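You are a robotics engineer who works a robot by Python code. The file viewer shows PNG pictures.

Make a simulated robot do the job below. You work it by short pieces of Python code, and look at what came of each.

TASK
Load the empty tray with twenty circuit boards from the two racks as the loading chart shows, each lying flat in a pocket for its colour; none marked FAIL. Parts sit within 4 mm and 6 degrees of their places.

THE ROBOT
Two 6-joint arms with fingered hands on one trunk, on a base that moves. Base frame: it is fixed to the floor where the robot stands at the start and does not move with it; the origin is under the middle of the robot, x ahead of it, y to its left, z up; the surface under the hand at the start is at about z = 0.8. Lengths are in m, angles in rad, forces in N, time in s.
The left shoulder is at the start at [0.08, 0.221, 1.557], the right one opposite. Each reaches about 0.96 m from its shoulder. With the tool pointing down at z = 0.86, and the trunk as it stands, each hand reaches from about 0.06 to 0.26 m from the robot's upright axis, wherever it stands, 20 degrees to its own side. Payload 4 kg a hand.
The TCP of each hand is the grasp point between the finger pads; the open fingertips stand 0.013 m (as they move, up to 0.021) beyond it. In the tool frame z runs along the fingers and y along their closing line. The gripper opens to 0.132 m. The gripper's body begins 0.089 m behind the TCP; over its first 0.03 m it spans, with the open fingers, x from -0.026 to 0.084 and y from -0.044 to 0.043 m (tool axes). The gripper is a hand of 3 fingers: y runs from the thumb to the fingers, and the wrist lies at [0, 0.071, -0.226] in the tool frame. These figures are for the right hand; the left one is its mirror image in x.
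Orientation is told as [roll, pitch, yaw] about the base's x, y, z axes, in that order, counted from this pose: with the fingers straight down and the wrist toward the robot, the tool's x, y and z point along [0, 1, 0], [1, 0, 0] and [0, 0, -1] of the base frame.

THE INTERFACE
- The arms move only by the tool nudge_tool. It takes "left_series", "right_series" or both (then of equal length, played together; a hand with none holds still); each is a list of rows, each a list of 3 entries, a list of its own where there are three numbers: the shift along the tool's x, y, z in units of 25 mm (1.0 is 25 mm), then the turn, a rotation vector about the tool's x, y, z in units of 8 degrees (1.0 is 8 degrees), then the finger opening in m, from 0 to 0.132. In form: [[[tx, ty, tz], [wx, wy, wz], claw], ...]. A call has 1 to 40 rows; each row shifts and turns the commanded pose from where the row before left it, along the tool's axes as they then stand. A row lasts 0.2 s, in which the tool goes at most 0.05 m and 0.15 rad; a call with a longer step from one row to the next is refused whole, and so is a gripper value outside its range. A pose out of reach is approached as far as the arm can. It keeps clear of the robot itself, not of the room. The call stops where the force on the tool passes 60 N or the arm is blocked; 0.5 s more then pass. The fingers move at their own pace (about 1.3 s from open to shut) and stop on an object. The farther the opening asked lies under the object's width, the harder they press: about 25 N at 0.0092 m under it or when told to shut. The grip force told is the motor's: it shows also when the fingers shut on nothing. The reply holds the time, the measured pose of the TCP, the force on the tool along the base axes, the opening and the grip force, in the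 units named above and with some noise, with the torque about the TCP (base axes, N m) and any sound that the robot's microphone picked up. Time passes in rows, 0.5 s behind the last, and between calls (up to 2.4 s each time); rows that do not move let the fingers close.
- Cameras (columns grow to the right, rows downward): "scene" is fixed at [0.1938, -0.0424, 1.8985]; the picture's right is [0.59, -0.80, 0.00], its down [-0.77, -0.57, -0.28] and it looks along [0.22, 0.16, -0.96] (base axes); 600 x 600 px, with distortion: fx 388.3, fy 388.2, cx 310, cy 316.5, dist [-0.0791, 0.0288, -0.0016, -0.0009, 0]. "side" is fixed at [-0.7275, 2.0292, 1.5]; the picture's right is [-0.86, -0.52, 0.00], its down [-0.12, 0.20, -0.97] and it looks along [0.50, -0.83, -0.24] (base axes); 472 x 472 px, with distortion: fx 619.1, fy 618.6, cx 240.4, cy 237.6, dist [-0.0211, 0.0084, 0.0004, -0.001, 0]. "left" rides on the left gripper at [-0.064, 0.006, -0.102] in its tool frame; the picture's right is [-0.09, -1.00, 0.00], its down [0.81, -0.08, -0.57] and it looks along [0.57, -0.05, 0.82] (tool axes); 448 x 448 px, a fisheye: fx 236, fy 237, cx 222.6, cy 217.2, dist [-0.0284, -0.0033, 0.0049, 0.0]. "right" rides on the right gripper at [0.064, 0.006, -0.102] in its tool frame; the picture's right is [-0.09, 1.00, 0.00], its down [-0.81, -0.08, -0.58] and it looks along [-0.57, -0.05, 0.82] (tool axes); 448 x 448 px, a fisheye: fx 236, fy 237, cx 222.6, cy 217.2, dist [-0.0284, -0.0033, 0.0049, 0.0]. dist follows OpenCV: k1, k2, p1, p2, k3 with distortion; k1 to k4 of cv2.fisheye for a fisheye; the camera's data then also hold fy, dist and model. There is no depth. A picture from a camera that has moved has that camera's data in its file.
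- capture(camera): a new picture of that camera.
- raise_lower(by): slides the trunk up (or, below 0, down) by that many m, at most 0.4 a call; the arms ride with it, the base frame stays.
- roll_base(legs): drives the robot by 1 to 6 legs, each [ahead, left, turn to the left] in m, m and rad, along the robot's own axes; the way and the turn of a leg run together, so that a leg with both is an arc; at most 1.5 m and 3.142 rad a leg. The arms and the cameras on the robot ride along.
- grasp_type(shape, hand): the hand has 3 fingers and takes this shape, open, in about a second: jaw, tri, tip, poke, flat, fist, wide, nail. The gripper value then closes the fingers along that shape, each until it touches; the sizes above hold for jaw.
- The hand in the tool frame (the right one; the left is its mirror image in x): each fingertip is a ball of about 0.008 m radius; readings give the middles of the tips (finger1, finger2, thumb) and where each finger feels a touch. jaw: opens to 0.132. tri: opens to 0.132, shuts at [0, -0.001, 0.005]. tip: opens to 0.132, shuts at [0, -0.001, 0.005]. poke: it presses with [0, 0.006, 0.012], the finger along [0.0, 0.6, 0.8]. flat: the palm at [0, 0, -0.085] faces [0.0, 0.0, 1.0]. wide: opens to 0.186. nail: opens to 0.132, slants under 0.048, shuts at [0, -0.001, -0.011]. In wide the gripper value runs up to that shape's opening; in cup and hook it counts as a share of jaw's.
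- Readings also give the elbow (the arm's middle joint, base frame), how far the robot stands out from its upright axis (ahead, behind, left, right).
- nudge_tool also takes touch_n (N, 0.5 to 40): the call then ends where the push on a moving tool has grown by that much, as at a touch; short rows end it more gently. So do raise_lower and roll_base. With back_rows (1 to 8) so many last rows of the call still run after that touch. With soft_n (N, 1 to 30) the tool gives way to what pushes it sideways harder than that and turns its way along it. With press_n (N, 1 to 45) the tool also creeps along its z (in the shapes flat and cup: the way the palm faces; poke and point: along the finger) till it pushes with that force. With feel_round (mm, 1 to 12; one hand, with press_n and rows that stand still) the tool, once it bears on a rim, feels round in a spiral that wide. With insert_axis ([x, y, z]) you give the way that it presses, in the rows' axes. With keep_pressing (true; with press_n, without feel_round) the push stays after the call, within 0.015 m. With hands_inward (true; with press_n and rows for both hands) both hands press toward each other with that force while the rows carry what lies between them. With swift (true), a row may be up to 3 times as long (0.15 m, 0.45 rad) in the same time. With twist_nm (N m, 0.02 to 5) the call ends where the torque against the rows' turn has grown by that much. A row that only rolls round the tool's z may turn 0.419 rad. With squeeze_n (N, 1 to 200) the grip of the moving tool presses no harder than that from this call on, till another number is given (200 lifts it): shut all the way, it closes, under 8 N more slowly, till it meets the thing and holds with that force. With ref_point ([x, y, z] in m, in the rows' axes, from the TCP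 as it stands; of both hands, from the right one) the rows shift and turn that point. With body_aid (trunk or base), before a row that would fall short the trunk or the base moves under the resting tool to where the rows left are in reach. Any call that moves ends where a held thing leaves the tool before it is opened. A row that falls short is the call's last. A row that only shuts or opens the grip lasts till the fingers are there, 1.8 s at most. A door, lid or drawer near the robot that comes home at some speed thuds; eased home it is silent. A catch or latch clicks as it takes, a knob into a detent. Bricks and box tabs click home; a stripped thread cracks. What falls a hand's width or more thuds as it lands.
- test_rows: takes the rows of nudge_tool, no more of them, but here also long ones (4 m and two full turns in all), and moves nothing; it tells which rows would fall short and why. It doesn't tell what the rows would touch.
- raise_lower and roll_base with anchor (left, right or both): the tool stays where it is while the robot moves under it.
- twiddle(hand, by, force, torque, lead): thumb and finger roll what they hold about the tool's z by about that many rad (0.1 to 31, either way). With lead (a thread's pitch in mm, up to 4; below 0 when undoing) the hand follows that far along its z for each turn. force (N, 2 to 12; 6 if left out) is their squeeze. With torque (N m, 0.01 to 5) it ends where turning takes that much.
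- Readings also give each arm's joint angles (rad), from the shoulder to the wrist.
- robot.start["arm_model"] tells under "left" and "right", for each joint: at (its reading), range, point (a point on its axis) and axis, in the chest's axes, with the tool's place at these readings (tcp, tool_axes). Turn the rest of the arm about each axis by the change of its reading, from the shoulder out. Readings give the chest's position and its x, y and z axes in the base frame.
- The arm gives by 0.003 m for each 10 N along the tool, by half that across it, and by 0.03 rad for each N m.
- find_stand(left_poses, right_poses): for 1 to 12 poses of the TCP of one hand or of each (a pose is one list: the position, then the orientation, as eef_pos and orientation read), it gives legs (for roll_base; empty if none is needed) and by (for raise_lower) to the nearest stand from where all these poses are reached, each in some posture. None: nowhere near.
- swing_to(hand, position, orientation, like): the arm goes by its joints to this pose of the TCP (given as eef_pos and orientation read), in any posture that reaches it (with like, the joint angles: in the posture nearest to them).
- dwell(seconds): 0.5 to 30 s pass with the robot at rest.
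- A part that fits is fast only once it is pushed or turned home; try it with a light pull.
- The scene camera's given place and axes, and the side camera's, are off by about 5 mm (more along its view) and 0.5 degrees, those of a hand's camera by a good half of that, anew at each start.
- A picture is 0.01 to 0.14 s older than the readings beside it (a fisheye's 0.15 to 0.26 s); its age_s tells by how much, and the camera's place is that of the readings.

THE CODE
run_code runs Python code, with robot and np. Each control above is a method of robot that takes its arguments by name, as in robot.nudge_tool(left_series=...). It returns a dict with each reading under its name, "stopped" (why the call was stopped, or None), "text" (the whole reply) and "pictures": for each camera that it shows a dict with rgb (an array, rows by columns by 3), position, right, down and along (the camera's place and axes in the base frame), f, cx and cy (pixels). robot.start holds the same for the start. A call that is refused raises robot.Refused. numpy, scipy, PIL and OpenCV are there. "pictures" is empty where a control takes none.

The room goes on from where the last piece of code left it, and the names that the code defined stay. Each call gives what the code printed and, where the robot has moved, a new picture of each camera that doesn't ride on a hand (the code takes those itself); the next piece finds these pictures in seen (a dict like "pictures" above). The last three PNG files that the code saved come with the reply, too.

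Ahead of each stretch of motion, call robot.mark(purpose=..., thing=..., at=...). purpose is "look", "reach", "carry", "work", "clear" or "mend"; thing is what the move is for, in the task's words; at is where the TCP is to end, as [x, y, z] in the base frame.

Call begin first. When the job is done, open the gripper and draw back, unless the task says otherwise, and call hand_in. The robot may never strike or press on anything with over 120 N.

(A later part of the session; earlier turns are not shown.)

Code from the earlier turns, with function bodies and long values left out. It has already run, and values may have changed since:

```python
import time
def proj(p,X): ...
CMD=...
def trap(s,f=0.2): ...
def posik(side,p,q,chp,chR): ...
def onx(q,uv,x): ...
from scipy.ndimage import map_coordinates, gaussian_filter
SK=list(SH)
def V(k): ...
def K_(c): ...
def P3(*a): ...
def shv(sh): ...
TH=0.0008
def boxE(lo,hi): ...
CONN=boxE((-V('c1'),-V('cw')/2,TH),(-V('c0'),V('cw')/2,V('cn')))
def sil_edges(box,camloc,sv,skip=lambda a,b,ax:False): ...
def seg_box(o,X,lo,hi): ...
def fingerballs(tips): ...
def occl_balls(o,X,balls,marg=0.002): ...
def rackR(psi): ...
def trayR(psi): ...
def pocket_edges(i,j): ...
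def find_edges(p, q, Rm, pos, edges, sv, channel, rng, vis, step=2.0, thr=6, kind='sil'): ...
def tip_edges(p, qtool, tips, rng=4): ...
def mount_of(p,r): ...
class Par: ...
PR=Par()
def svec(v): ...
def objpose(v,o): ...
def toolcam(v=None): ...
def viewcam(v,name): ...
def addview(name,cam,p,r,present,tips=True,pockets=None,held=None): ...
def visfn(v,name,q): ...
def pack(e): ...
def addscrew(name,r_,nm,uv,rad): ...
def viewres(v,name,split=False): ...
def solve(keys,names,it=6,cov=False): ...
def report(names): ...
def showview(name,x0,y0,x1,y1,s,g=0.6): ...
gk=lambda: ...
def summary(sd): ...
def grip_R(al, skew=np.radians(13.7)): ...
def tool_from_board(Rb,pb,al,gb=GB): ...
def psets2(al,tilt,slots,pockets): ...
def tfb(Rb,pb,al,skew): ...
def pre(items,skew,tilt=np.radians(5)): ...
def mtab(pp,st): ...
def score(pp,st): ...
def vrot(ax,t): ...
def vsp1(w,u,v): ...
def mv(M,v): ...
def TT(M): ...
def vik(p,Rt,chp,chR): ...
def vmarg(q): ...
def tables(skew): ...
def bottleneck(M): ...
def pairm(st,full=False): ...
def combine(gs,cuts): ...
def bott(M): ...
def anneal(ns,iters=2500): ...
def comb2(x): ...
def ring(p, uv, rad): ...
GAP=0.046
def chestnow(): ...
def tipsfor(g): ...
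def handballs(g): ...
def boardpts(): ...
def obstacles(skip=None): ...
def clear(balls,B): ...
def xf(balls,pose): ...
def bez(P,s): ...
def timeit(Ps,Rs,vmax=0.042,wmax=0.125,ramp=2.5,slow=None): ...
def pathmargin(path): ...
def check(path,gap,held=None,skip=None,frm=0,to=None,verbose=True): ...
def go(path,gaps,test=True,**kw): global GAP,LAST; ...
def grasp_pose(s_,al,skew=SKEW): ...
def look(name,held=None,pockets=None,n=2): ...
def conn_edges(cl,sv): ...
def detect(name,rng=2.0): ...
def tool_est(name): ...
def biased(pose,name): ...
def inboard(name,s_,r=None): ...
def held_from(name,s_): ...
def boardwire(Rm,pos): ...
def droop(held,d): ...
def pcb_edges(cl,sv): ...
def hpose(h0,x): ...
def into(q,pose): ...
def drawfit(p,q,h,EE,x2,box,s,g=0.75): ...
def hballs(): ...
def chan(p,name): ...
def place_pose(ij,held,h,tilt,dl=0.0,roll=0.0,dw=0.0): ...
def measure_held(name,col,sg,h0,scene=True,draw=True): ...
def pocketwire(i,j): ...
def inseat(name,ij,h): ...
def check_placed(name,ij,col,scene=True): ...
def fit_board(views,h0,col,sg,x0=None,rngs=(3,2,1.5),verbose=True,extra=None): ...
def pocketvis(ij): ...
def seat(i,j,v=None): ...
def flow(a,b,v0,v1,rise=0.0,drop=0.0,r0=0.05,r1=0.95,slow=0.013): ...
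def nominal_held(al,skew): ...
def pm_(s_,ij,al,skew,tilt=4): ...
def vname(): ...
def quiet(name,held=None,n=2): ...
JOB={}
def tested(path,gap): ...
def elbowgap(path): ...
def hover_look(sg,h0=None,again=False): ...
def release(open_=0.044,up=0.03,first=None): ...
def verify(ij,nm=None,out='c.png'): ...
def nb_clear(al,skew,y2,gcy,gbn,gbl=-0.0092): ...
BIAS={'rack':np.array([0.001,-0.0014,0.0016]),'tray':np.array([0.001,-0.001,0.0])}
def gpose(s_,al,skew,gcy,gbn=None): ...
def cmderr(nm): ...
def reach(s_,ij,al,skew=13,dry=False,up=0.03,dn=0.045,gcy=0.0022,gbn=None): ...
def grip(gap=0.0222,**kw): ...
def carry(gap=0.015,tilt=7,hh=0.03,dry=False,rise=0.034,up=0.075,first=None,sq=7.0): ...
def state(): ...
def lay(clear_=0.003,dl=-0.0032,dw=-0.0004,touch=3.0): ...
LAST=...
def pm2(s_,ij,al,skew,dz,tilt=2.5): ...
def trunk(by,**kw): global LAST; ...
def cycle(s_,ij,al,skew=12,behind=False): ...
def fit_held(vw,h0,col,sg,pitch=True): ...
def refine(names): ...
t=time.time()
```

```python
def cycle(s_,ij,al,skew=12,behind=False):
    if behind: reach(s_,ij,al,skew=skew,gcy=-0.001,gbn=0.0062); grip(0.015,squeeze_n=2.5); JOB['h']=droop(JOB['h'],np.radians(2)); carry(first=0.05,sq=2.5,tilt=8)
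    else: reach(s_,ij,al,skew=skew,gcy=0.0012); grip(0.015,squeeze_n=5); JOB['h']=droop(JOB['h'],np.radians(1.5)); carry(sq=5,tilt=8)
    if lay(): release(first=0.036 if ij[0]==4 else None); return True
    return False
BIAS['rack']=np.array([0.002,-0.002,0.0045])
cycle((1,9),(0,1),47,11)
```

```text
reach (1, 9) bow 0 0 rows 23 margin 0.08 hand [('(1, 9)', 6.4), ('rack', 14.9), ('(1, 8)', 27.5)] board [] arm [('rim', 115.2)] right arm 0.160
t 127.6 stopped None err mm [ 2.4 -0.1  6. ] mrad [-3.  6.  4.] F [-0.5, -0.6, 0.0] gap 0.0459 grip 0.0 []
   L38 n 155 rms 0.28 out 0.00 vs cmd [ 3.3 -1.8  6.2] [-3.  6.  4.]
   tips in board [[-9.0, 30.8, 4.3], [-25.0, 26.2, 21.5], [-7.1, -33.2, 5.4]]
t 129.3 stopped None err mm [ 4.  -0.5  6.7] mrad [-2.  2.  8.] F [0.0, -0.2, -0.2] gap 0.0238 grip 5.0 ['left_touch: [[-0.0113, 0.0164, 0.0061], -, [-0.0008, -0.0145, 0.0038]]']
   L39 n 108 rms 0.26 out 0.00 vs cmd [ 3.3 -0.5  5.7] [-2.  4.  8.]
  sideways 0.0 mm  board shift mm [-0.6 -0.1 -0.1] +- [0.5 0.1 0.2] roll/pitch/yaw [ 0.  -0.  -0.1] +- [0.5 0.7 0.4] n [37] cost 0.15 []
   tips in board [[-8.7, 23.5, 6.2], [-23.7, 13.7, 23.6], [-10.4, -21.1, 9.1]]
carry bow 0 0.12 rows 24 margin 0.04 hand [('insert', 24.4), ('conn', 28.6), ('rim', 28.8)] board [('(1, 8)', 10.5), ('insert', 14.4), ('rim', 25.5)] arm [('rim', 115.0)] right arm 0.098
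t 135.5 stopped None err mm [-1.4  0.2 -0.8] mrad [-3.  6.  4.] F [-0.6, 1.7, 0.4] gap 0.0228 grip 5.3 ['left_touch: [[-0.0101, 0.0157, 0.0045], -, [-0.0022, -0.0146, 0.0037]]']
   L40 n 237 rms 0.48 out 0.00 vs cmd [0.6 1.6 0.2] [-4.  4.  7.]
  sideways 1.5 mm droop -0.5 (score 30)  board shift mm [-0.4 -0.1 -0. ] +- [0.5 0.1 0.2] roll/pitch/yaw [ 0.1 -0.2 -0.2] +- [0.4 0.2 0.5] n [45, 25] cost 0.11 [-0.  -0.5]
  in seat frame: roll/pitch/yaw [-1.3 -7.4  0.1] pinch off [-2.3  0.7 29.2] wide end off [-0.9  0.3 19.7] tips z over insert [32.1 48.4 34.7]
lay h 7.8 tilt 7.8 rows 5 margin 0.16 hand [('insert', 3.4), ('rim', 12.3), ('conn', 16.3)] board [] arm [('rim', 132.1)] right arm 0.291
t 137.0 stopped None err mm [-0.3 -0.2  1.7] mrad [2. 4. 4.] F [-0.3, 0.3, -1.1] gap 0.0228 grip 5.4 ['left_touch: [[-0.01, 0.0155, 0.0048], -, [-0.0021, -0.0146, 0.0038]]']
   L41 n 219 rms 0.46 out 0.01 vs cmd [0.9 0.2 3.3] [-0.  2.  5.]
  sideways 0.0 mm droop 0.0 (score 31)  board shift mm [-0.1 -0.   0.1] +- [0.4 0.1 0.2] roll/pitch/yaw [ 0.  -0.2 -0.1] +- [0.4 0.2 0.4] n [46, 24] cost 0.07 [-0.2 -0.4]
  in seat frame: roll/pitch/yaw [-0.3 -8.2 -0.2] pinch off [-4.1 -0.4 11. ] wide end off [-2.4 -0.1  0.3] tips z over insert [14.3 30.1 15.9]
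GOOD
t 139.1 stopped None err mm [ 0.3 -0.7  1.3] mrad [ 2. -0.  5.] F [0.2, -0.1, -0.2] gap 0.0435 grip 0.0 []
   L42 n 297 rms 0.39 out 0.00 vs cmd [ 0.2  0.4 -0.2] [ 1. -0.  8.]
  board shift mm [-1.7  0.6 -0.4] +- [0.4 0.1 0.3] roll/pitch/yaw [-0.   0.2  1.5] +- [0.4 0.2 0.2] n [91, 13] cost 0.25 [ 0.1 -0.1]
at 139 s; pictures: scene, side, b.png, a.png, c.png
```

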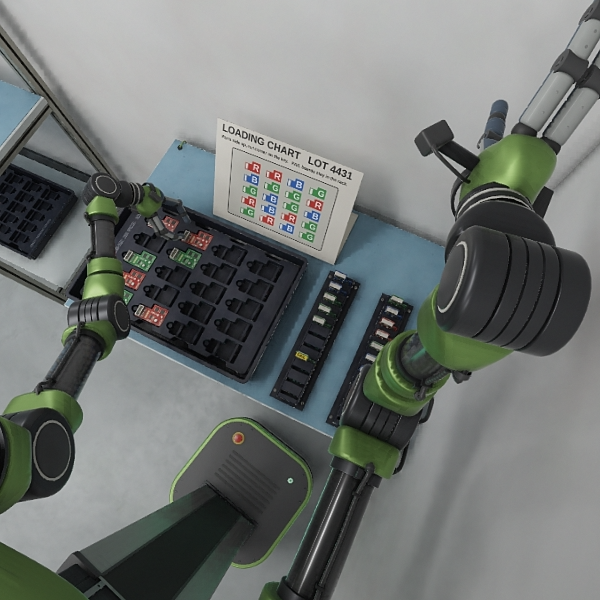

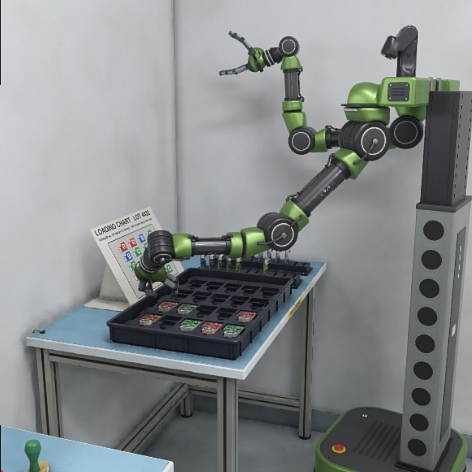

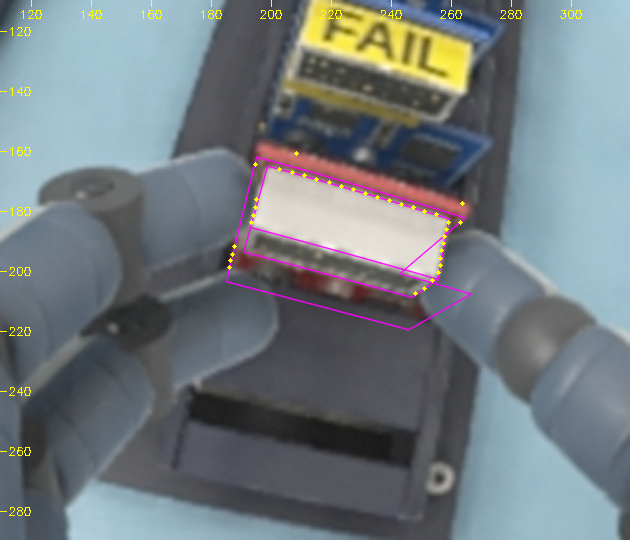

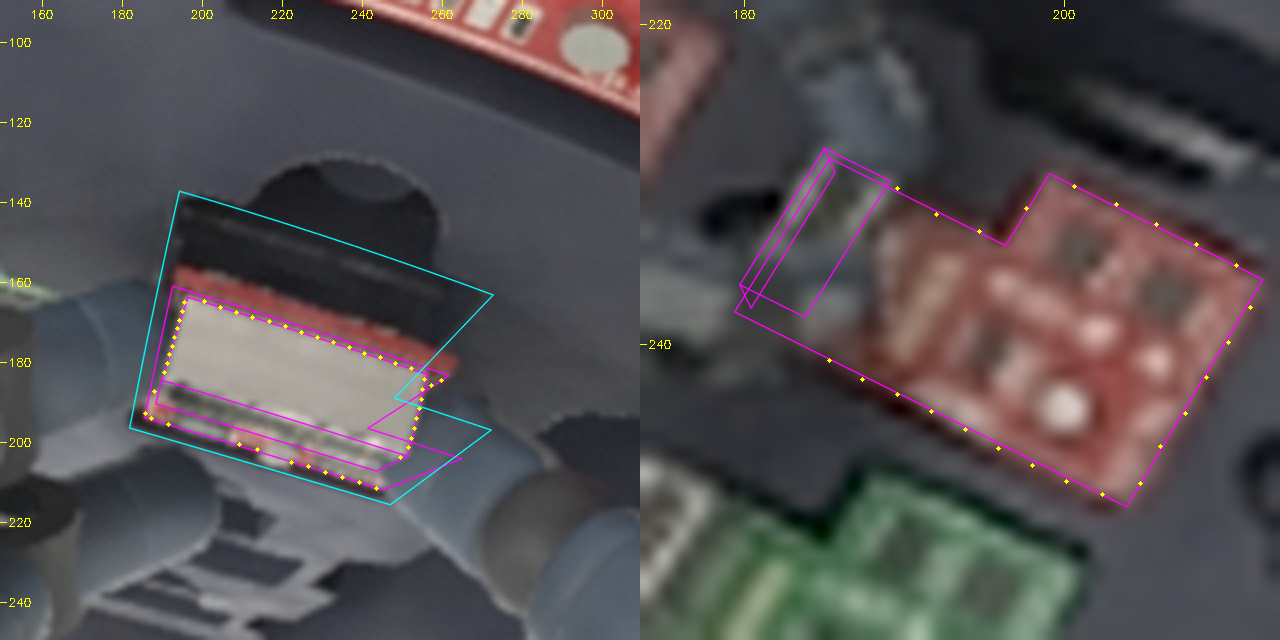

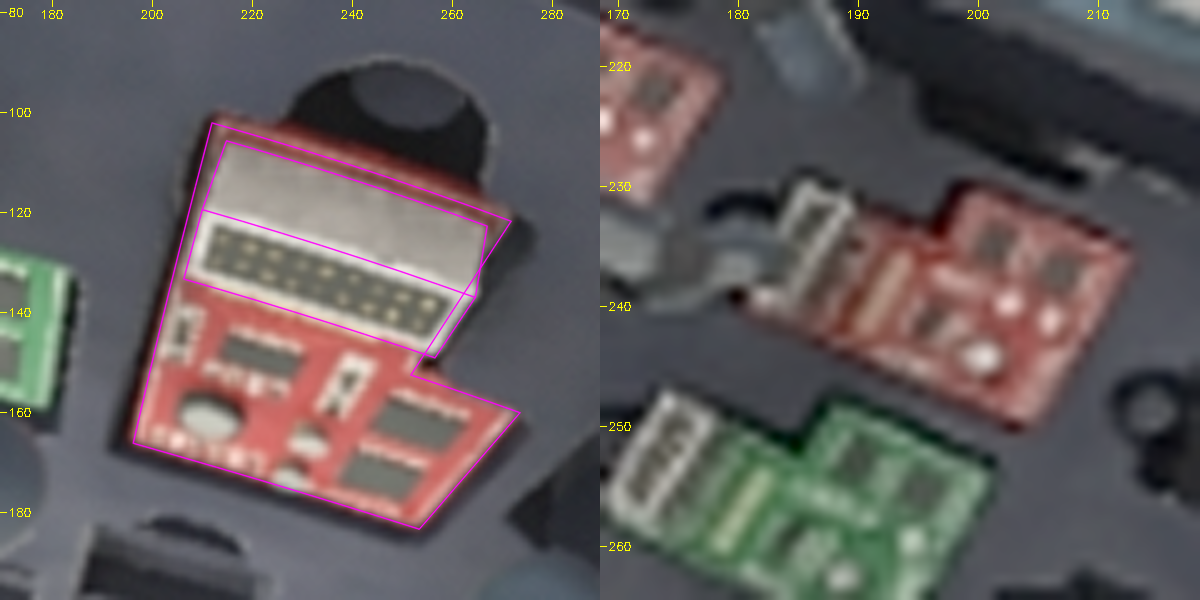

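```python
lay.__defaults__=(0.0025,-0.0022,-0.0003,3.0)
reach((1,7),(1,0),59,skew=10,gcy=-0.001,gbn=0.0062); grip(0.015,squeeze_n=2.5); print(LAST['left_touch'])
assert LAST['left_touch'][1] is None
JOB['h']=droop(JOB['h'],np.radians(2)); carry(first=0.05,sq=2.5,tilt=8)
```

```text
reach (1, 7) bow 0 0.03 rows 23 margin 0.12 hand [('(1, 7)', 5.3), ('(1, 8)', 10.1), ('rack', 12.6)] board [] arm [('rim', 114.2)] right arm 0.171
t 144.8 stopped None err mm [1.1 0.2 4.5] mrad [-8.  2.  4.] F [0.0, 0.3, -0.1] gap 0.0453 grip 0.0 []
   L43 n 211 rms 0.30 out 0.00 vs cmd [ 2.1 -0.2  4.6] [-6.  1.  4.]
   tips in board [[-9.3, 33.6, 6.1], [-30.0, 29.7, 17.6], [-10.1, -30.1, 6.7]]
t 146.6 stopped None err mm [ 2.  -0.1  3.3] mrad [-2.  1. 10.] F [0.5, -1.1, 0.0] gap 0.0255 grip 2.7 ['left_touch: [[-0.012, 0.0164, 0.007], -, [-0.0007, -0.0146, 0.0052]]']
   L44 n 201 rms 0.24 out 0.00 vs cmd [ 2.1 -0.6  3.8] [1. 1. 7.]
  sideways 1.5 mm  board shift mm [-0.   0.   0.1] +- [0.4 0.1 0.2] roll/pitch/yaw [-0.2  0.3 -0.5] +- [0.4 0.6 0.5] n [55] cost 0.33 []
   tips in board [[-8.5, 21.8, 6.0], [-28.4, 14.2, 18.2], [-11.1, -23.4, 7.9]]
[[-0.012, 0.0164, 0.007], None, [-0.0007, -0.0146, 0.0052]]
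carry bow 0 0.09 rows 22 margin 0.19 hand [('(1, 8)', 18.4), ('insert', 23.8), ('conn', 27.4)] board [('insert', 14.5), ('(1, 6)', 17.5), ('rack', 20.4)] arm [('rim', 121.6)] right arm 0.126
t 148.5 stopped None err mm [3.2 1.2 4.6] mrad [ 2.  1. 10.] F [0.3, 0.4, -0.8] gap 0.0252 grip 2.2 ['left_touch: [[-0.0106, 0.0157, 0.0061], -, [-0.0025, -0.015, 0.006]]']
t 154.1 stopped None err mm [-1.3  1.2  0.1] mrad [-3.  2.  3.] F [-1.0, 0.4, -0.8] gap 0.0249 grip 2.8 ['left_touch: [[-0.0099, 0.0157, 0.0048], -, [-0.0018, -0.0143, 0.0051]]']
   L45 n 175 rms 0.38 out 0.04 vs cmd [-0.2  1.  -0.2] [-3.  4.  4.]
  sideways 0.2 mm droop 1.5 (score 22)  board shift mm [ 0.  0. -0.] +- [0.4 0.1 0.2] roll/pitch/yaw [-1.8 -0.8  0.2] +- [0.4 0.2 0.3] n [62, 21] cost 0.36 [ 0.2 -0.5]
  in seat frame: roll/pitch/yaw [ -1.2 -10.3  -0. ] pinch off [-2.6  0.6 29.2] wide end off [-0.2  0.4 15.9] tips z over insert [31.6 43.2 33.9]
at 154 s; pictures: scene, side, b.png, a.png
```

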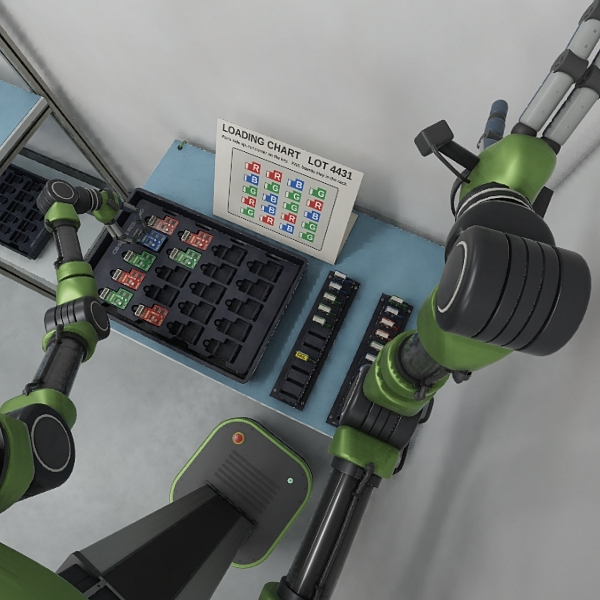

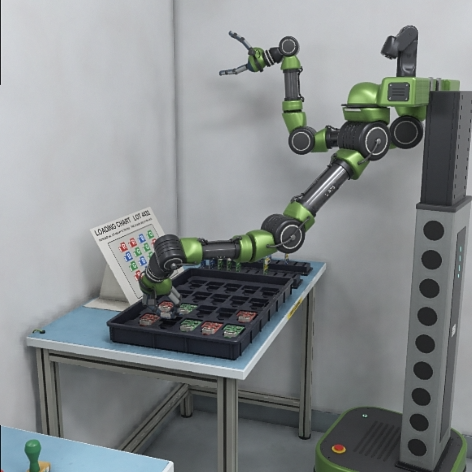

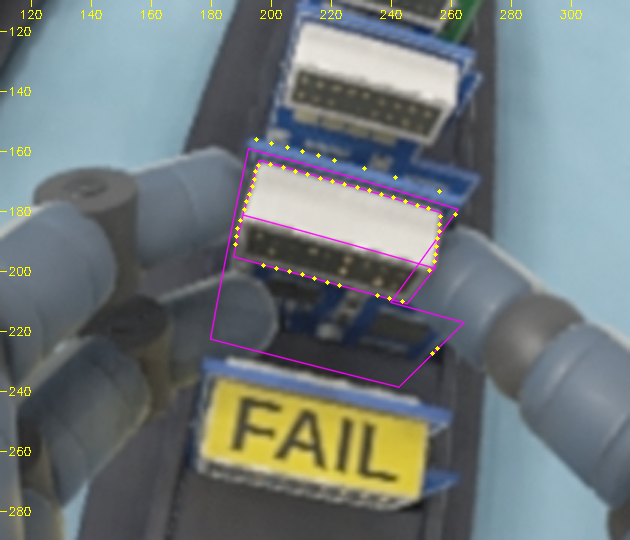

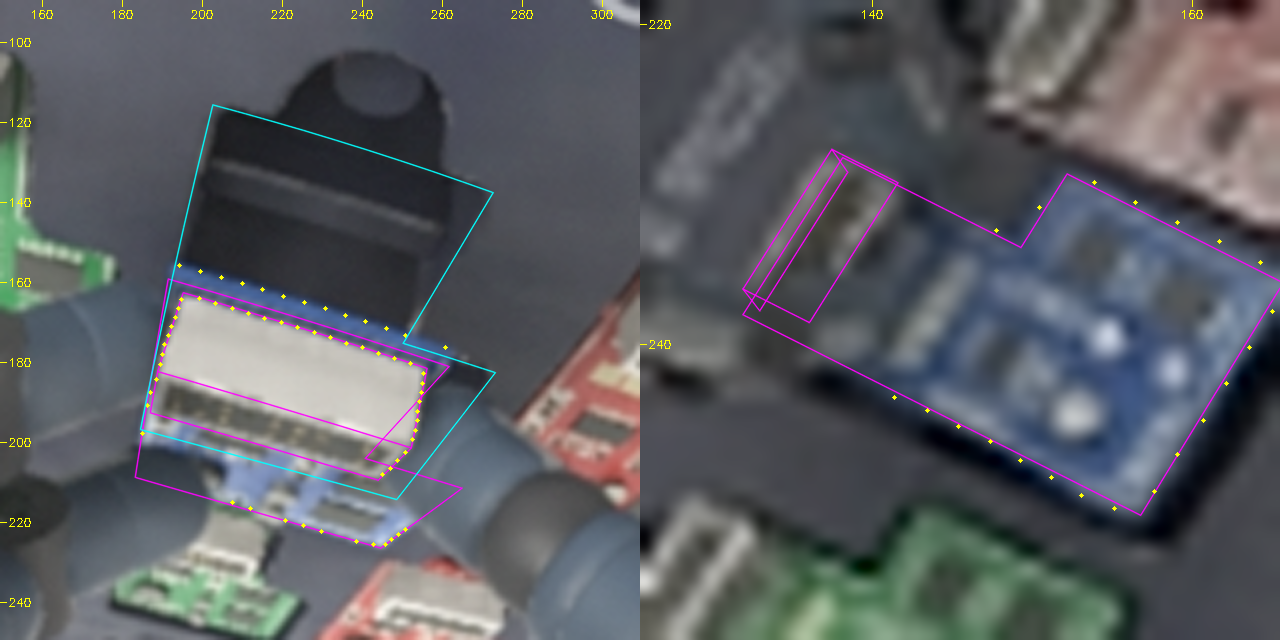

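```python
src_thr={'B':13,'R':20,'G':20}
def fit_held(vw,h0,col,sg,pitch=True):
    p,q,balls=vw[0][:3]; img=chan(p,'w'); sh=dict(zip(SK,PR.v['sh'])); sv=svec(PR.v); sg=np.array(sg)
    ws=np.arange(-0.03,0.0301,0.00025); prof=0
    for n_ in (0.004,0.006,0.008):
        uv=proj(q,np.c_[np.full_like(ws,-sh['c0']),ws,np.full_like(ws,n_)]@h0[0].T+h0[1]); prof=prof+map_coordinates(img,[uv[:,1],uv[:,0]],order=1)/3
    k=int(round(sh['cw']/2/0.00025)); c=len(ws)//2
    sc_=[(prof[c+d-k+2:c+d-k+8].mean()-prof[c+d-k-8:c+d-k-2].mean()+prof[c+d+k-8:c+d+k-2].mean()-prof[c+d+k+2:c+d+k+8].mean(),d) for d in range(-28,29)]
    dw=max(sc_)[1]*0.00025; h1=(h0[0],h0[1]+h0[0]@[0,dw,0]); print('  sideways %.1f mm'%(dw*1000),end='')
    h1=fit_board(vw[:1],h1,col,np.r_[sg[:4],0.002,0.004],rngs=(5,3),verbose=False)[0]
    if pitch:
        f=p['rgbf']; ci='RGB'.index(col); ch=gaussian_filter(f[...,ci]-np.delete(f,ci,2).mean(2)+0.25*f.mean(2),0.6); res=[]
        for d in np.arange(-4,8,0.5):
            h=droop(h1,np.radians(d)); w=np.linspace(-0.032,0.016,25); Xb=np.c_[np.full_like(w,-sh['Lb']),w,np.full_like(w,TH)]; X=Xb@h[0].T+h[1]; cl=h[0].T@(q['position']-h[1])
            ok=~occl_balls(q['position'],X,balls,0.0)&~seg_box(cl,Xb,CONN[0]@sv,CONN[1]@sv+[0,0,0.0018])
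            if ok.sum()<5 or cl[2]<0.004: continue
            uv=proj(q,X[ok]); nr=proj(q,X[ok]+h[0][:,2]*0.001)-uv; nr/=np.linalg.norm(nr,axis=1,keepdims=True)
            g=lambda s:map_coordinates(ch,[(uv+nr*s)[:,1],(uv+nr*s)[:,0]],order=1)
            res.append((np.median(g(-1.2)-g(1.8)),d))
        b=max(res) if res else (0,0)
        if b[0]>src_thr[col]: h1=droop(h1,np.radians(b[1])); sg[4]=np.radians(1); print(' droop %.1f (score %.0f)'%(b[1],b[0]),end='')
        else: sg[4]=np.radians(0.5); print(' wide end hidden (score %.0f)'%b[0],end='')
    return fit_board(vw,h1,col,sg,rngs=(3,2,1.5))
if lay(): release()
```

```text
lay h 7.9 tilt 7.9 rows 5 margin 0.36 hand [('insert', 2.4), ('conn', 15.4), ('table', 36.0)] board [] arm [('rim', 137.2)] right arm 0.291
t 155.5 stopped None err mm [-0.2  0.3  1.2] mrad [-4.  3.  7.] F [0.1, 0.6, 0.3] gap 0.0249 grip 2.0 ['left_touch: [[-0.0101, 0.0158, 0.0053], -, [-0.0028, -0.0162, 0.0067]]']
   L46 n 167 rms 0.46 out 0.01 vs cmd [-0.2 -0.8  2.1] [-3.  3.  9.]
  sideways 0.0 mm droop 0.0 (score 33)  board shift mm [-0.1  0.   0.1] +- [0.4 0.1 0.2] roll/pitch/yaw [-0.2 -0.2 -0. ] +- [0.4 0.2 0.3] n [56, 22] cost 0.26 [-0.1 -0.6]
  in seat frame: roll/pitch/yaw [-0.  -8.1  0.2] pinch off [-4.2  0.  10.2] wide end off [-2.5 -0.3 -0.2] tips z over insert [13.  25.3 14.7]
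GOOD
t 157.6 stopped None err mm [-2.4 -0.9 -0.5] mrad [-1.  3.  7.] F [0.6, -0.3, 0.1] gap 0.0437 grip 0.1 []
   L47 n 237 rms 0.46 out 0.02 vs cmd [-0.3  0.  -1.9] [0. 3. 9.]
  board shift mm [-1.7  0.8 -0.4] +- [0.4 0.1 0.4] roll/pitch/yaw [-0.3  0.1  2.1] +- [0.4 0.2 0.2] n [85, 11] cost 0.19 [ 0.  -0.1]
at 158 s; pictures: scene, side, a.png, c.png
```

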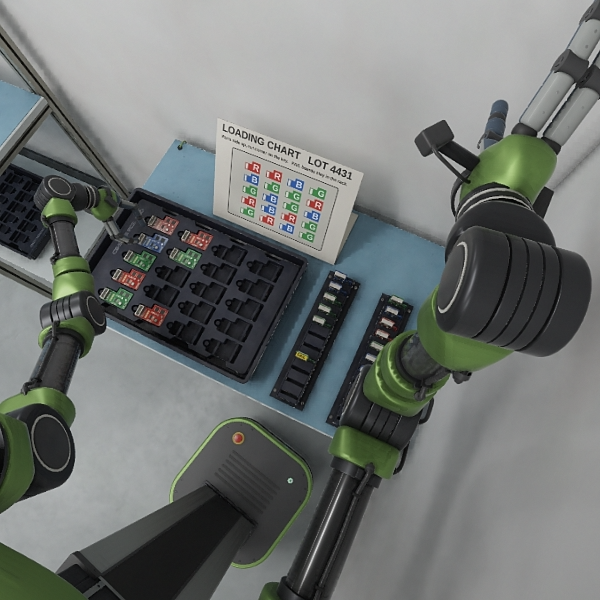

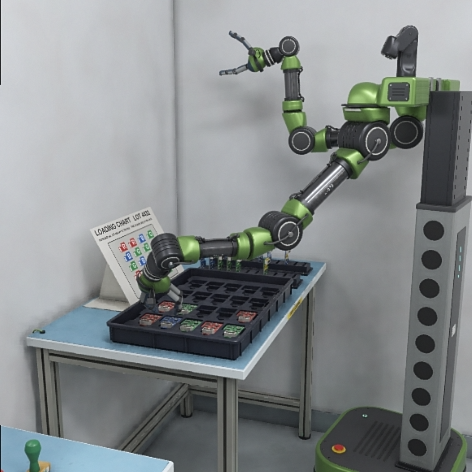

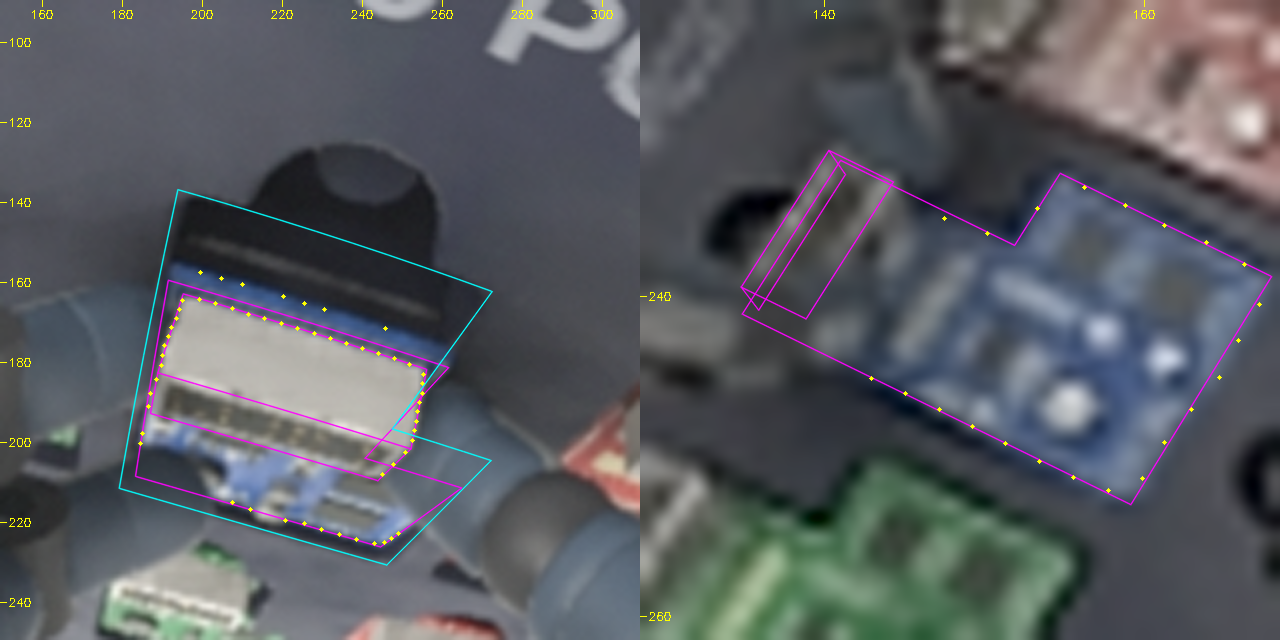

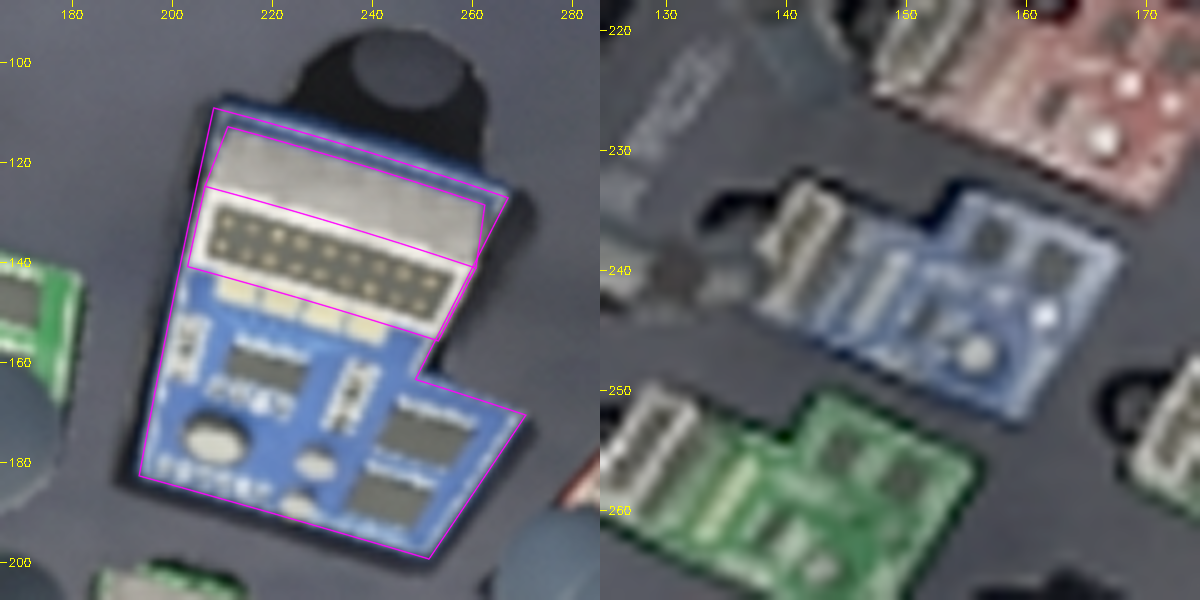

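```python
lay.__defaults__=(0.0022,-0.0014,-0.0003,3.0)
cycle((1,6),(3,1),55,11)
```

```text
reach (1, 6) bow 0 0.03 rows 24 margin 0.29 hand [('(1, 6)', 7.4), ('(1, 8)', 10.8), ('rack', 13.1)] board [] arm [('rack', 111.9)] right arm 0.163
t 163.5 stopped None err mm [2.7 1.8 2.8] mrad [-5.  6.  7.] F [-0.2, -0.2, 0.1] gap 0.0452 grip 0.0 []
   L48 n 214 rms 0.35 out 0.01 vs cmd [ 2.6 -0.5  3.6] [-5.  4.  6.]
   tips in board [[-10.8, 31.8, 5.3], [-29.6, 25.7, 20.1], [-9.7, -32.5, 7.4]]
t 165.4 stopped None err mm [ 1.6 -0.5  2.6] mrad [-7.  3.  5.] F [0.7, 0.2, 1.1] gap 0.0221 grip 4.6 ['left_touch: [[-0.0107, 0.017, 0.0053], -, [-0.0007, -0.0123, 0.0037]]']
   L49 n 180 rms 0.30 out 0.04 vs cmd [1.8 0.1 3.1] [-5.  2.  5.]
  sideways 1.2 mm  board shift mm [-0.2 -0.  -0. ] +- [0.4 0.1 0.3] roll/pitch/yaw [-0.3  0.1 -0.3] +- [0.5 0.6 0.6] n [47] cost 0.38 []
   tips in board [[-8.8, 21.3, 6.8], [-27.2, 10.5, 18.8], [-10.3, -22.8, 9.0]]
carry bow 0 0.09 rows 23 margin 0.09 hand [('insert', 25.0), ('conn', 30.7), ('table', 58.6)] board [('insert', 14.7), ('(0, 7)', 20.6), ('(1, 5)', 22.2)] arm [('rack', 112.0)] right arm 0.114
t 171.3 stopped None err mm [-1.8 -2.7  2.5] mrad [0. 1. 6.] F [0.1, -0.7, 0.2] gap 0.0225 grip 5.0 ['left_touch: [[-0.0099, 0.0154, 0.0065], -, [-0.0013, -0.0142, 0.0044]]']
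   L50 n 267 rms 0.41 out 0.01 vs cmd [-0.4 -0.8  2. ] [-2. -1.  7.]
  sideways -0.2 mm droop -0.5 (score 26)  board shift mm [-0.3 -0.  -0.1] +- [0.4 0.1 0.2] roll/pitch/yaw [ 0.2 -0.1 -0.1] +- [0.4 0.2 0.3] n [62, 22] cost 0.31 [ 0.1 -0.7]
  in seat frame: roll/pitch/yaw [-2.1 -7.4  0.1] pinch off [-4.4  0.5 31.6] wide end off [-2.9 -0.1 22.1] tips z over insert [34.7 47.8 36.8]
lay h 6.9 tilt 7.0 rows 5 margin 0.15 hand [('insert', 0.1), ('conn', 17.1), ('table', 33.7)] board [] arm [('rim', 112.7)] right arm 0.291
t 172.8 stopped None err mm [-0.3 -0.8  2.4] mrad [-2.  4.  6.] F [0.0, 0.0, 0.1] gap 0.0225 grip 4.6 ['left_touch: [[-0.0091, 0.0162, 0.0066], -, [-0.0021, -0.015, 0.0052]]']
   L51 n 258 rms 0.39 out 0.02 vs cmd [ 0.5 -1.4  4.4] [-2.  2.  7.]
  sideways 0.0 mm droop 0.0 (score 31)  board shift mm [-0.1 -0.   0. ] +- [0.4 0.1 0.2] roll/pitch/yaw [ 0.2  0.  -0. ] +- [0.4 0.3 0.3] n [56, 21] cost 0.27 [-0.1 -0.9]
  in seat frame: roll/pitch/yaw [ 0.6 -7.   0. ] pinch off [-2.2 -1.1  9.4] wide end off [-0.8 -1.   0.4] tips z over insert [13.2 26.  13.7]
GOOD
t 174.9 stopped None err mm [-1.4 -3.2  1.7] mrad [0. 3. 6.] F [-0.1, -0.9, -0.1] gap 0.0436 grip 0.1 []
   L52 n 325 rms 0.43 out 0.01 vs cmd [ 0.4 -2.2  1.2] [0. 2. 7.]
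  board shift mm [ 0.2 -0.  -0.3] +- [0.3 0.1 0.3] roll/pitch/yaw [-0.3  0.1  1.6] +- [0.4 0.2 0.2] n [86, 21] cost 0.21 [ 0.1 -0.2]
at 175 s; pictures: scene, side, b.png, a.png, c.png
```

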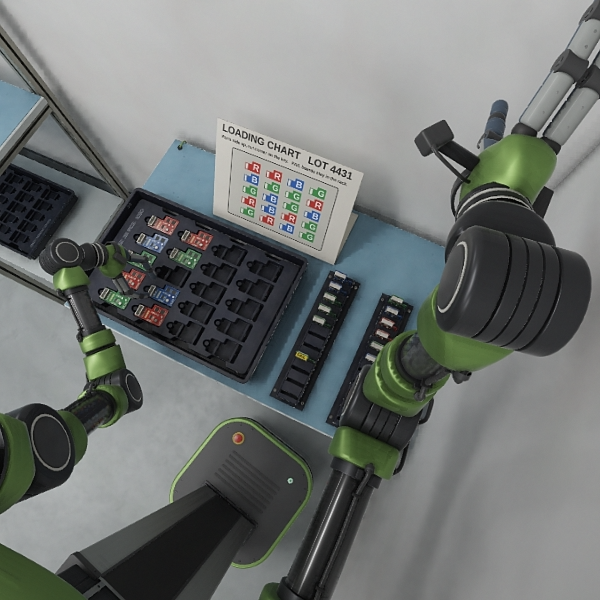

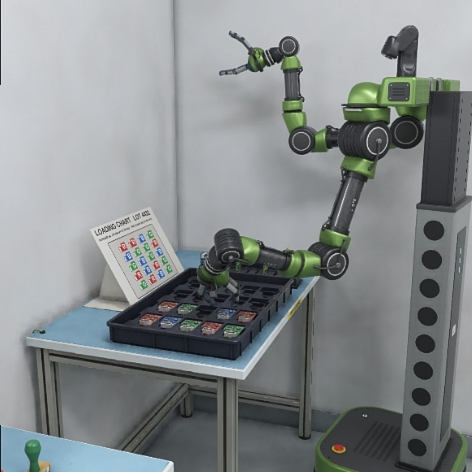

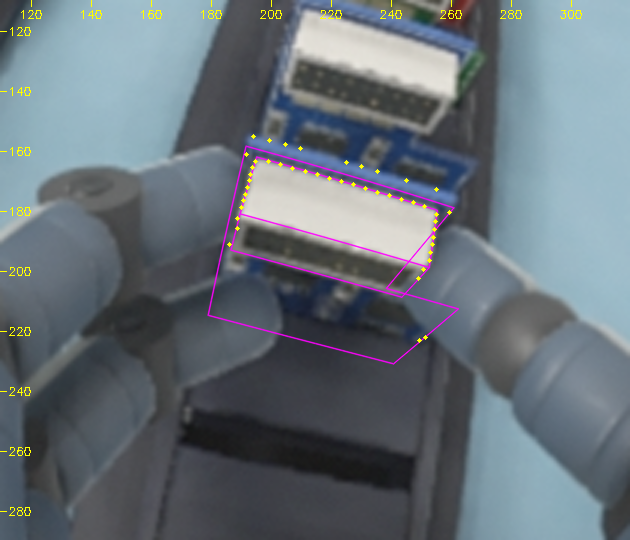

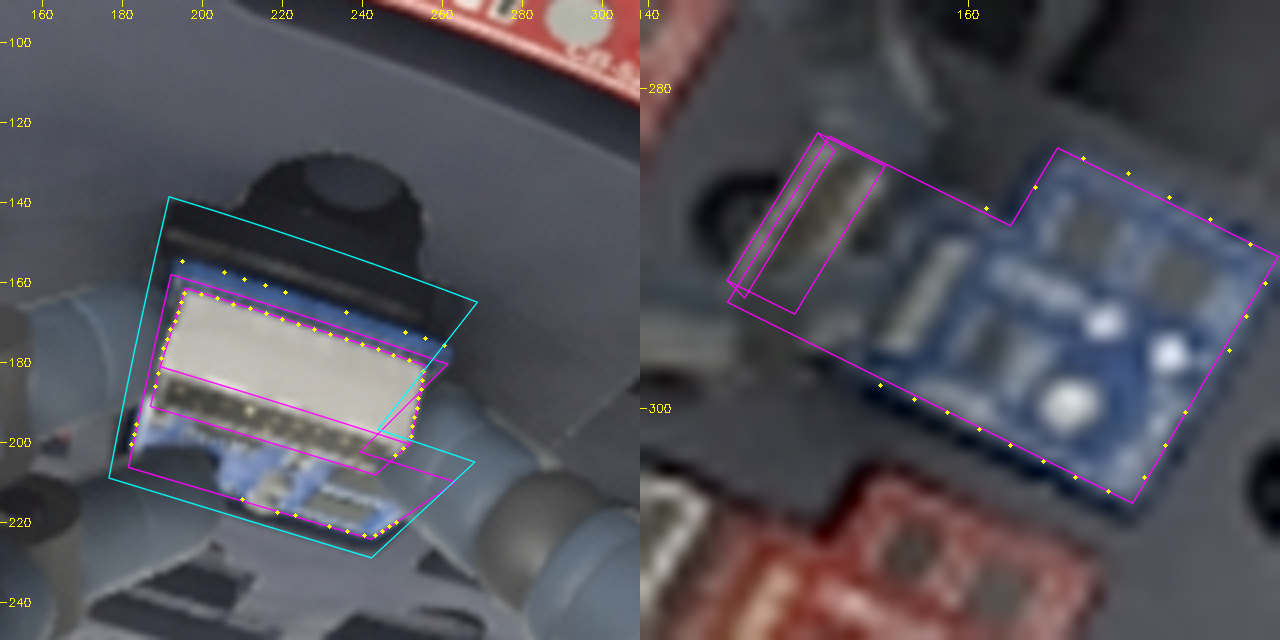

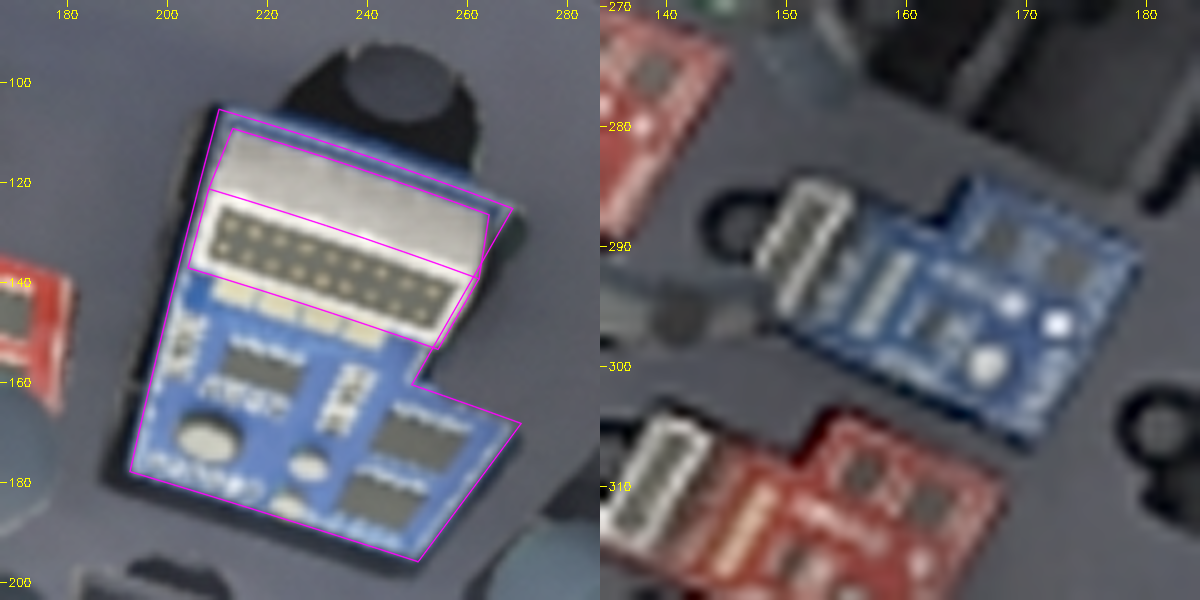

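```python
import inspect
print(cycle((1,5),(2,1),55,11))
```

```text
reach (1, 5) bow 0 0.03 rows 22 margin 0.12 hand [('(1, 5)', 7.7), ('(1, 8)', 12.8), ('rack', 13.7)] board [] arm [('(1, 8)', 89.9)] right arm 0.155
t 180.1 stopped None err mm [ 1.8 -1.   4.8] mrad [-9.  1.  6.] F [-0.3, -1.3, 0.7] gap 0.0443 grip 0.1 []
   L53 n 218 rms 0.31 out 0.01 vs cmd [ 1.8 -1.5  4.9] [-6.  2.  5.]
   tips in board [[-9.0, 30.3, 7.4], [-27.3, 25.7, 20.3], [-7.8, -33.3, 7.5]]
t 181.9 stopped None err mm [2.2 0.2 4.2] mrad [-10.  -2.   4.] F [-0.9, -0.4, 0.4] gap 0.025 grip 4.8 ['left_touch: [[-0.0116, 0.0159, 0.0061], -, [-0.0022, -0.0135, 0.0036]]']
   L54 n 170 rms 0.29 out 0.02 vs cmd [ 1.6 -0.5  4.1] [-7. -2.  1.]
  sideways 0.8 mm  board shift mm [-0.1  0.  -0. ] +- [0.4 0.1 0.3] roll/pitch/yaw [-0.1  0.  -0.3] +- [0.5 0.6 0.5] n [46] cost 0.33 []
   tips in board [[-9.5, 22.2, 5.6], [-26.3, 11.2, 18.5], [-9.9, -22.8, 9.2]]
carry bow 0 0.03 rows 23 margin 0.07 hand [('insert', 23.9), ('conn', 27.9), ('(0, 7)', 53.3)] board [('insert', 14.2), ('rim', 19.8), ('(1, 4)', 20.8)] arm [('(1, 8)', 88.6)] right arm 0.133
t 187.8 stopped None err mm [-0.5 -1.7 -1.7] mrad [-3.  2.  4.] F [-0.2, -0.5, -0.3] gap 0.0233 grip 5.1 ['left_touch: [[-0.01, 0.0157, 0.0044], -, [-0.0018, -0.014, 0.0038]]']
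   L55 n 274 rms 0.54 out 0.02 vs cmd [ 0.5 -1.1 -1.1] [-5.  3.  5.]
  sideways 0.5 mm droop 0.0 (score 23)  board shift mm [-0.2 -0.  -0. ] +- [0.4 0.1 0.2] roll/pitch/yaw [-0.4 -0.  -0.2] +- [0.5 0.3 0.2] n [57, 23] cost 0.27 [-0.1 -0.7]
  in seat frame: roll/pitch/yaw [-2.1 -7.8 -0.2] pinch off [-4.6  0.2 27.8] wide end off [-3.   0.1 17.8] tips z over insert [30.9 42.6 33.4]
lay h 6.6 tilt 6.7 rows 5 margin 0.11 hand [('insert', 2.8), ('conn', 15.8), ('table', 36.4)] board [] arm [('rim', 114.0)] right arm 0.291
t 189.2 stopped None err mm [ 1.8 -1.3  0. ] mrad [-1.  2.  3.] F [0.1, 0.3, 0.5] gap 0.0233 grip 4.8 ['left_touch: [[-0.0101, 0.0155, 0.0048], -, [-0.0025, -0.0135, 0.0039]]']
   L56 n 261 rms 0.52 out 0.01 vs cmd [ 3.  -1.3  1.4] [-4.  4.  5.]
  sideways 0.0 mm droop 0.0 (score 31)  board shift mm [-0.1 -0.   0. ] +- [0.4 0.1 0.2] roll/pitch/yaw [-0.1  0.  -0.1] +- [0.5 0.3 0.2] n [58, 19] cost 0.29 [-0.2 -0.7]
  in seat frame: roll/pitch/yaw [ 0.2 -6.7 -0.1] pinch off [-2.1 -2.7  9.2] wide end off [-0.8 -2.6  0.5] tips z over insert [12.9 24.5 13.9]
NOT GOOD
False
at 189 s; pictures: scene, side, b.png, a.png
```

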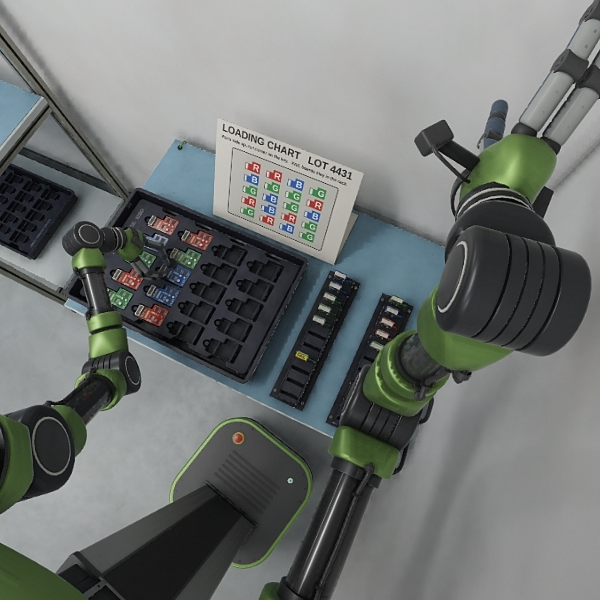

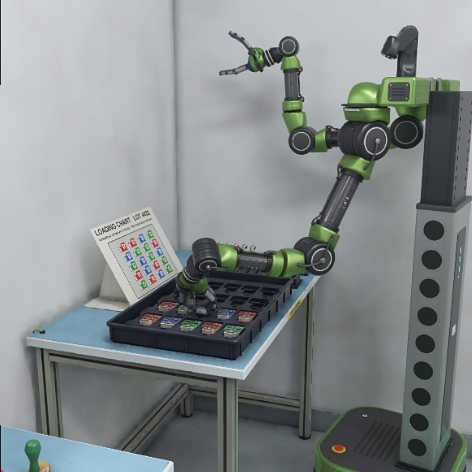

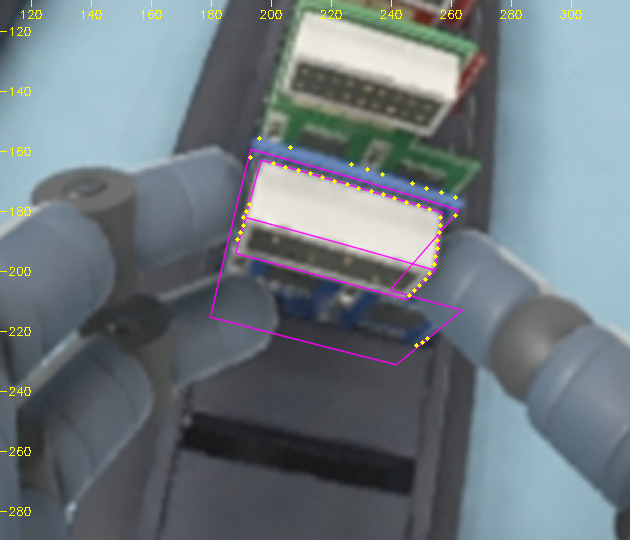

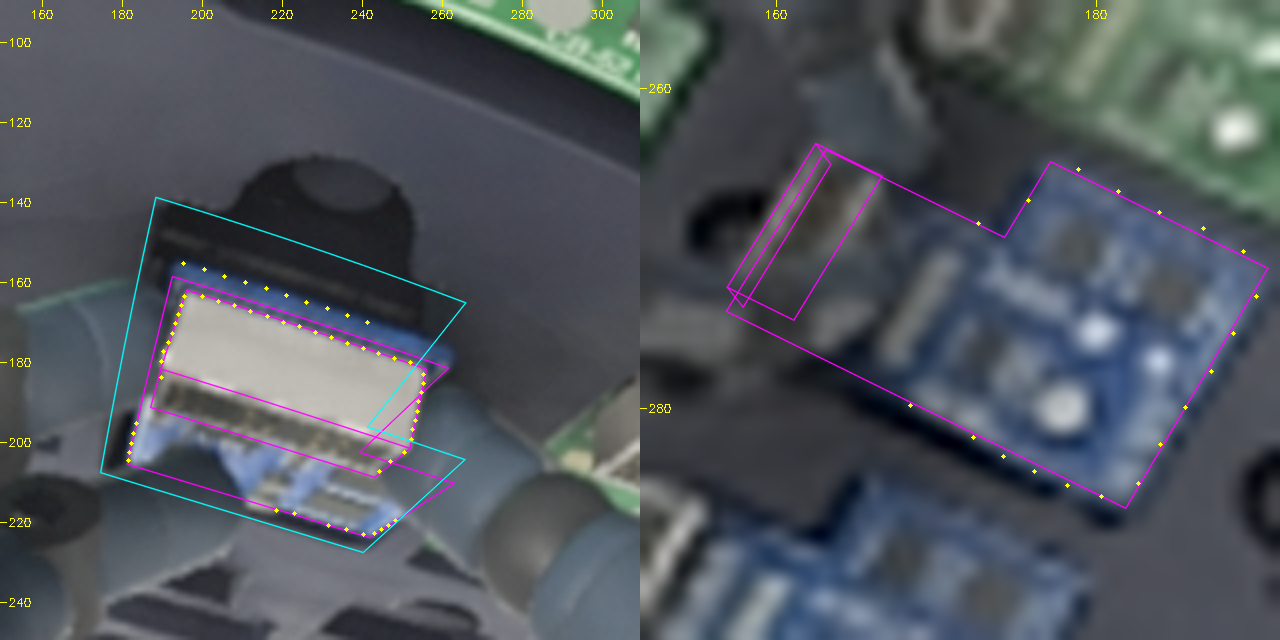

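```python
print({k:round(float(x),4) for k,x in zip(SK,PR.v['sh'])})
Rs,ps=seat(*JOB['ij']); c=CMD['left']; tg=(c[0]+Rs@np.array([0,0.0022,-0.0008]),c[1])
r=go([tg],GAP,touch_n=3.0)
hover_look(np.r_[0.0008,0.001,0.0008,np.radians([1.5,2,1.5])]); print(state())
```

```text
{'tabw': 0.0354, 'W': 0.0521, 'tabl': 0.0375, 'Lb': 0.083, 'c0': 0.0023, 'c1': 0.0161, 'cw': 0.0312, 'cn': 0.0116, 'pw': 0.0567, 'pl': 0.0892, 'pls': 0.0514, 'ptw': 0.0397, 'pa': 0.0656, 'pb': 0.1198, 'La': 0.3709, 'Ls': 0.085, 'zs': -0.0817, 'sa': -0.1782, 'sb': -0.0084, 'pitch': 0.0361, 'rf': 0.008}
t 190.0 stopped None err mm [ 1.  -1.5  1. ] mrad [0. 1. 5.] F [0.0, 0.6, -0.1] gap 0.0233 grip 5.0 ['left_touch: [[-0.0107, 0.0156, 0.0054], -, [-0.0025, -0.0137, 0.0043]]']
   L57 n 254 rms 0.51 out 0.02 vs cmd [ 3.3 -1.2  0.5] [-3.  3.  6.]
  sideways 0.0 mm droop 0.0 (score 33)  board shift mm [ 0. -0.  0.] +- [0.4 0.1 0.2] roll/pitch/yaw [-0.  -0.   0.1] +- [0.4 0.3 0.2] n [60, 20] cost 0.28 [-0.5 -0.6]
  in seat frame: roll/pitch/yaw [ 0.3 -6.8  0.1] pinch off [-2.  -0.8  7.6] wide end off [-0.6 -1.  -1.2] tips z over insert [11.3 22.8 12.3]
(array([ 0.2825, -6.7874,  0.138 ]), array([-1.9697, -0.8423,  7.6071]), array([-0.6487, -0.9636, -1.0677]))
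at 190 s; pictures: scene, side, a.png
```

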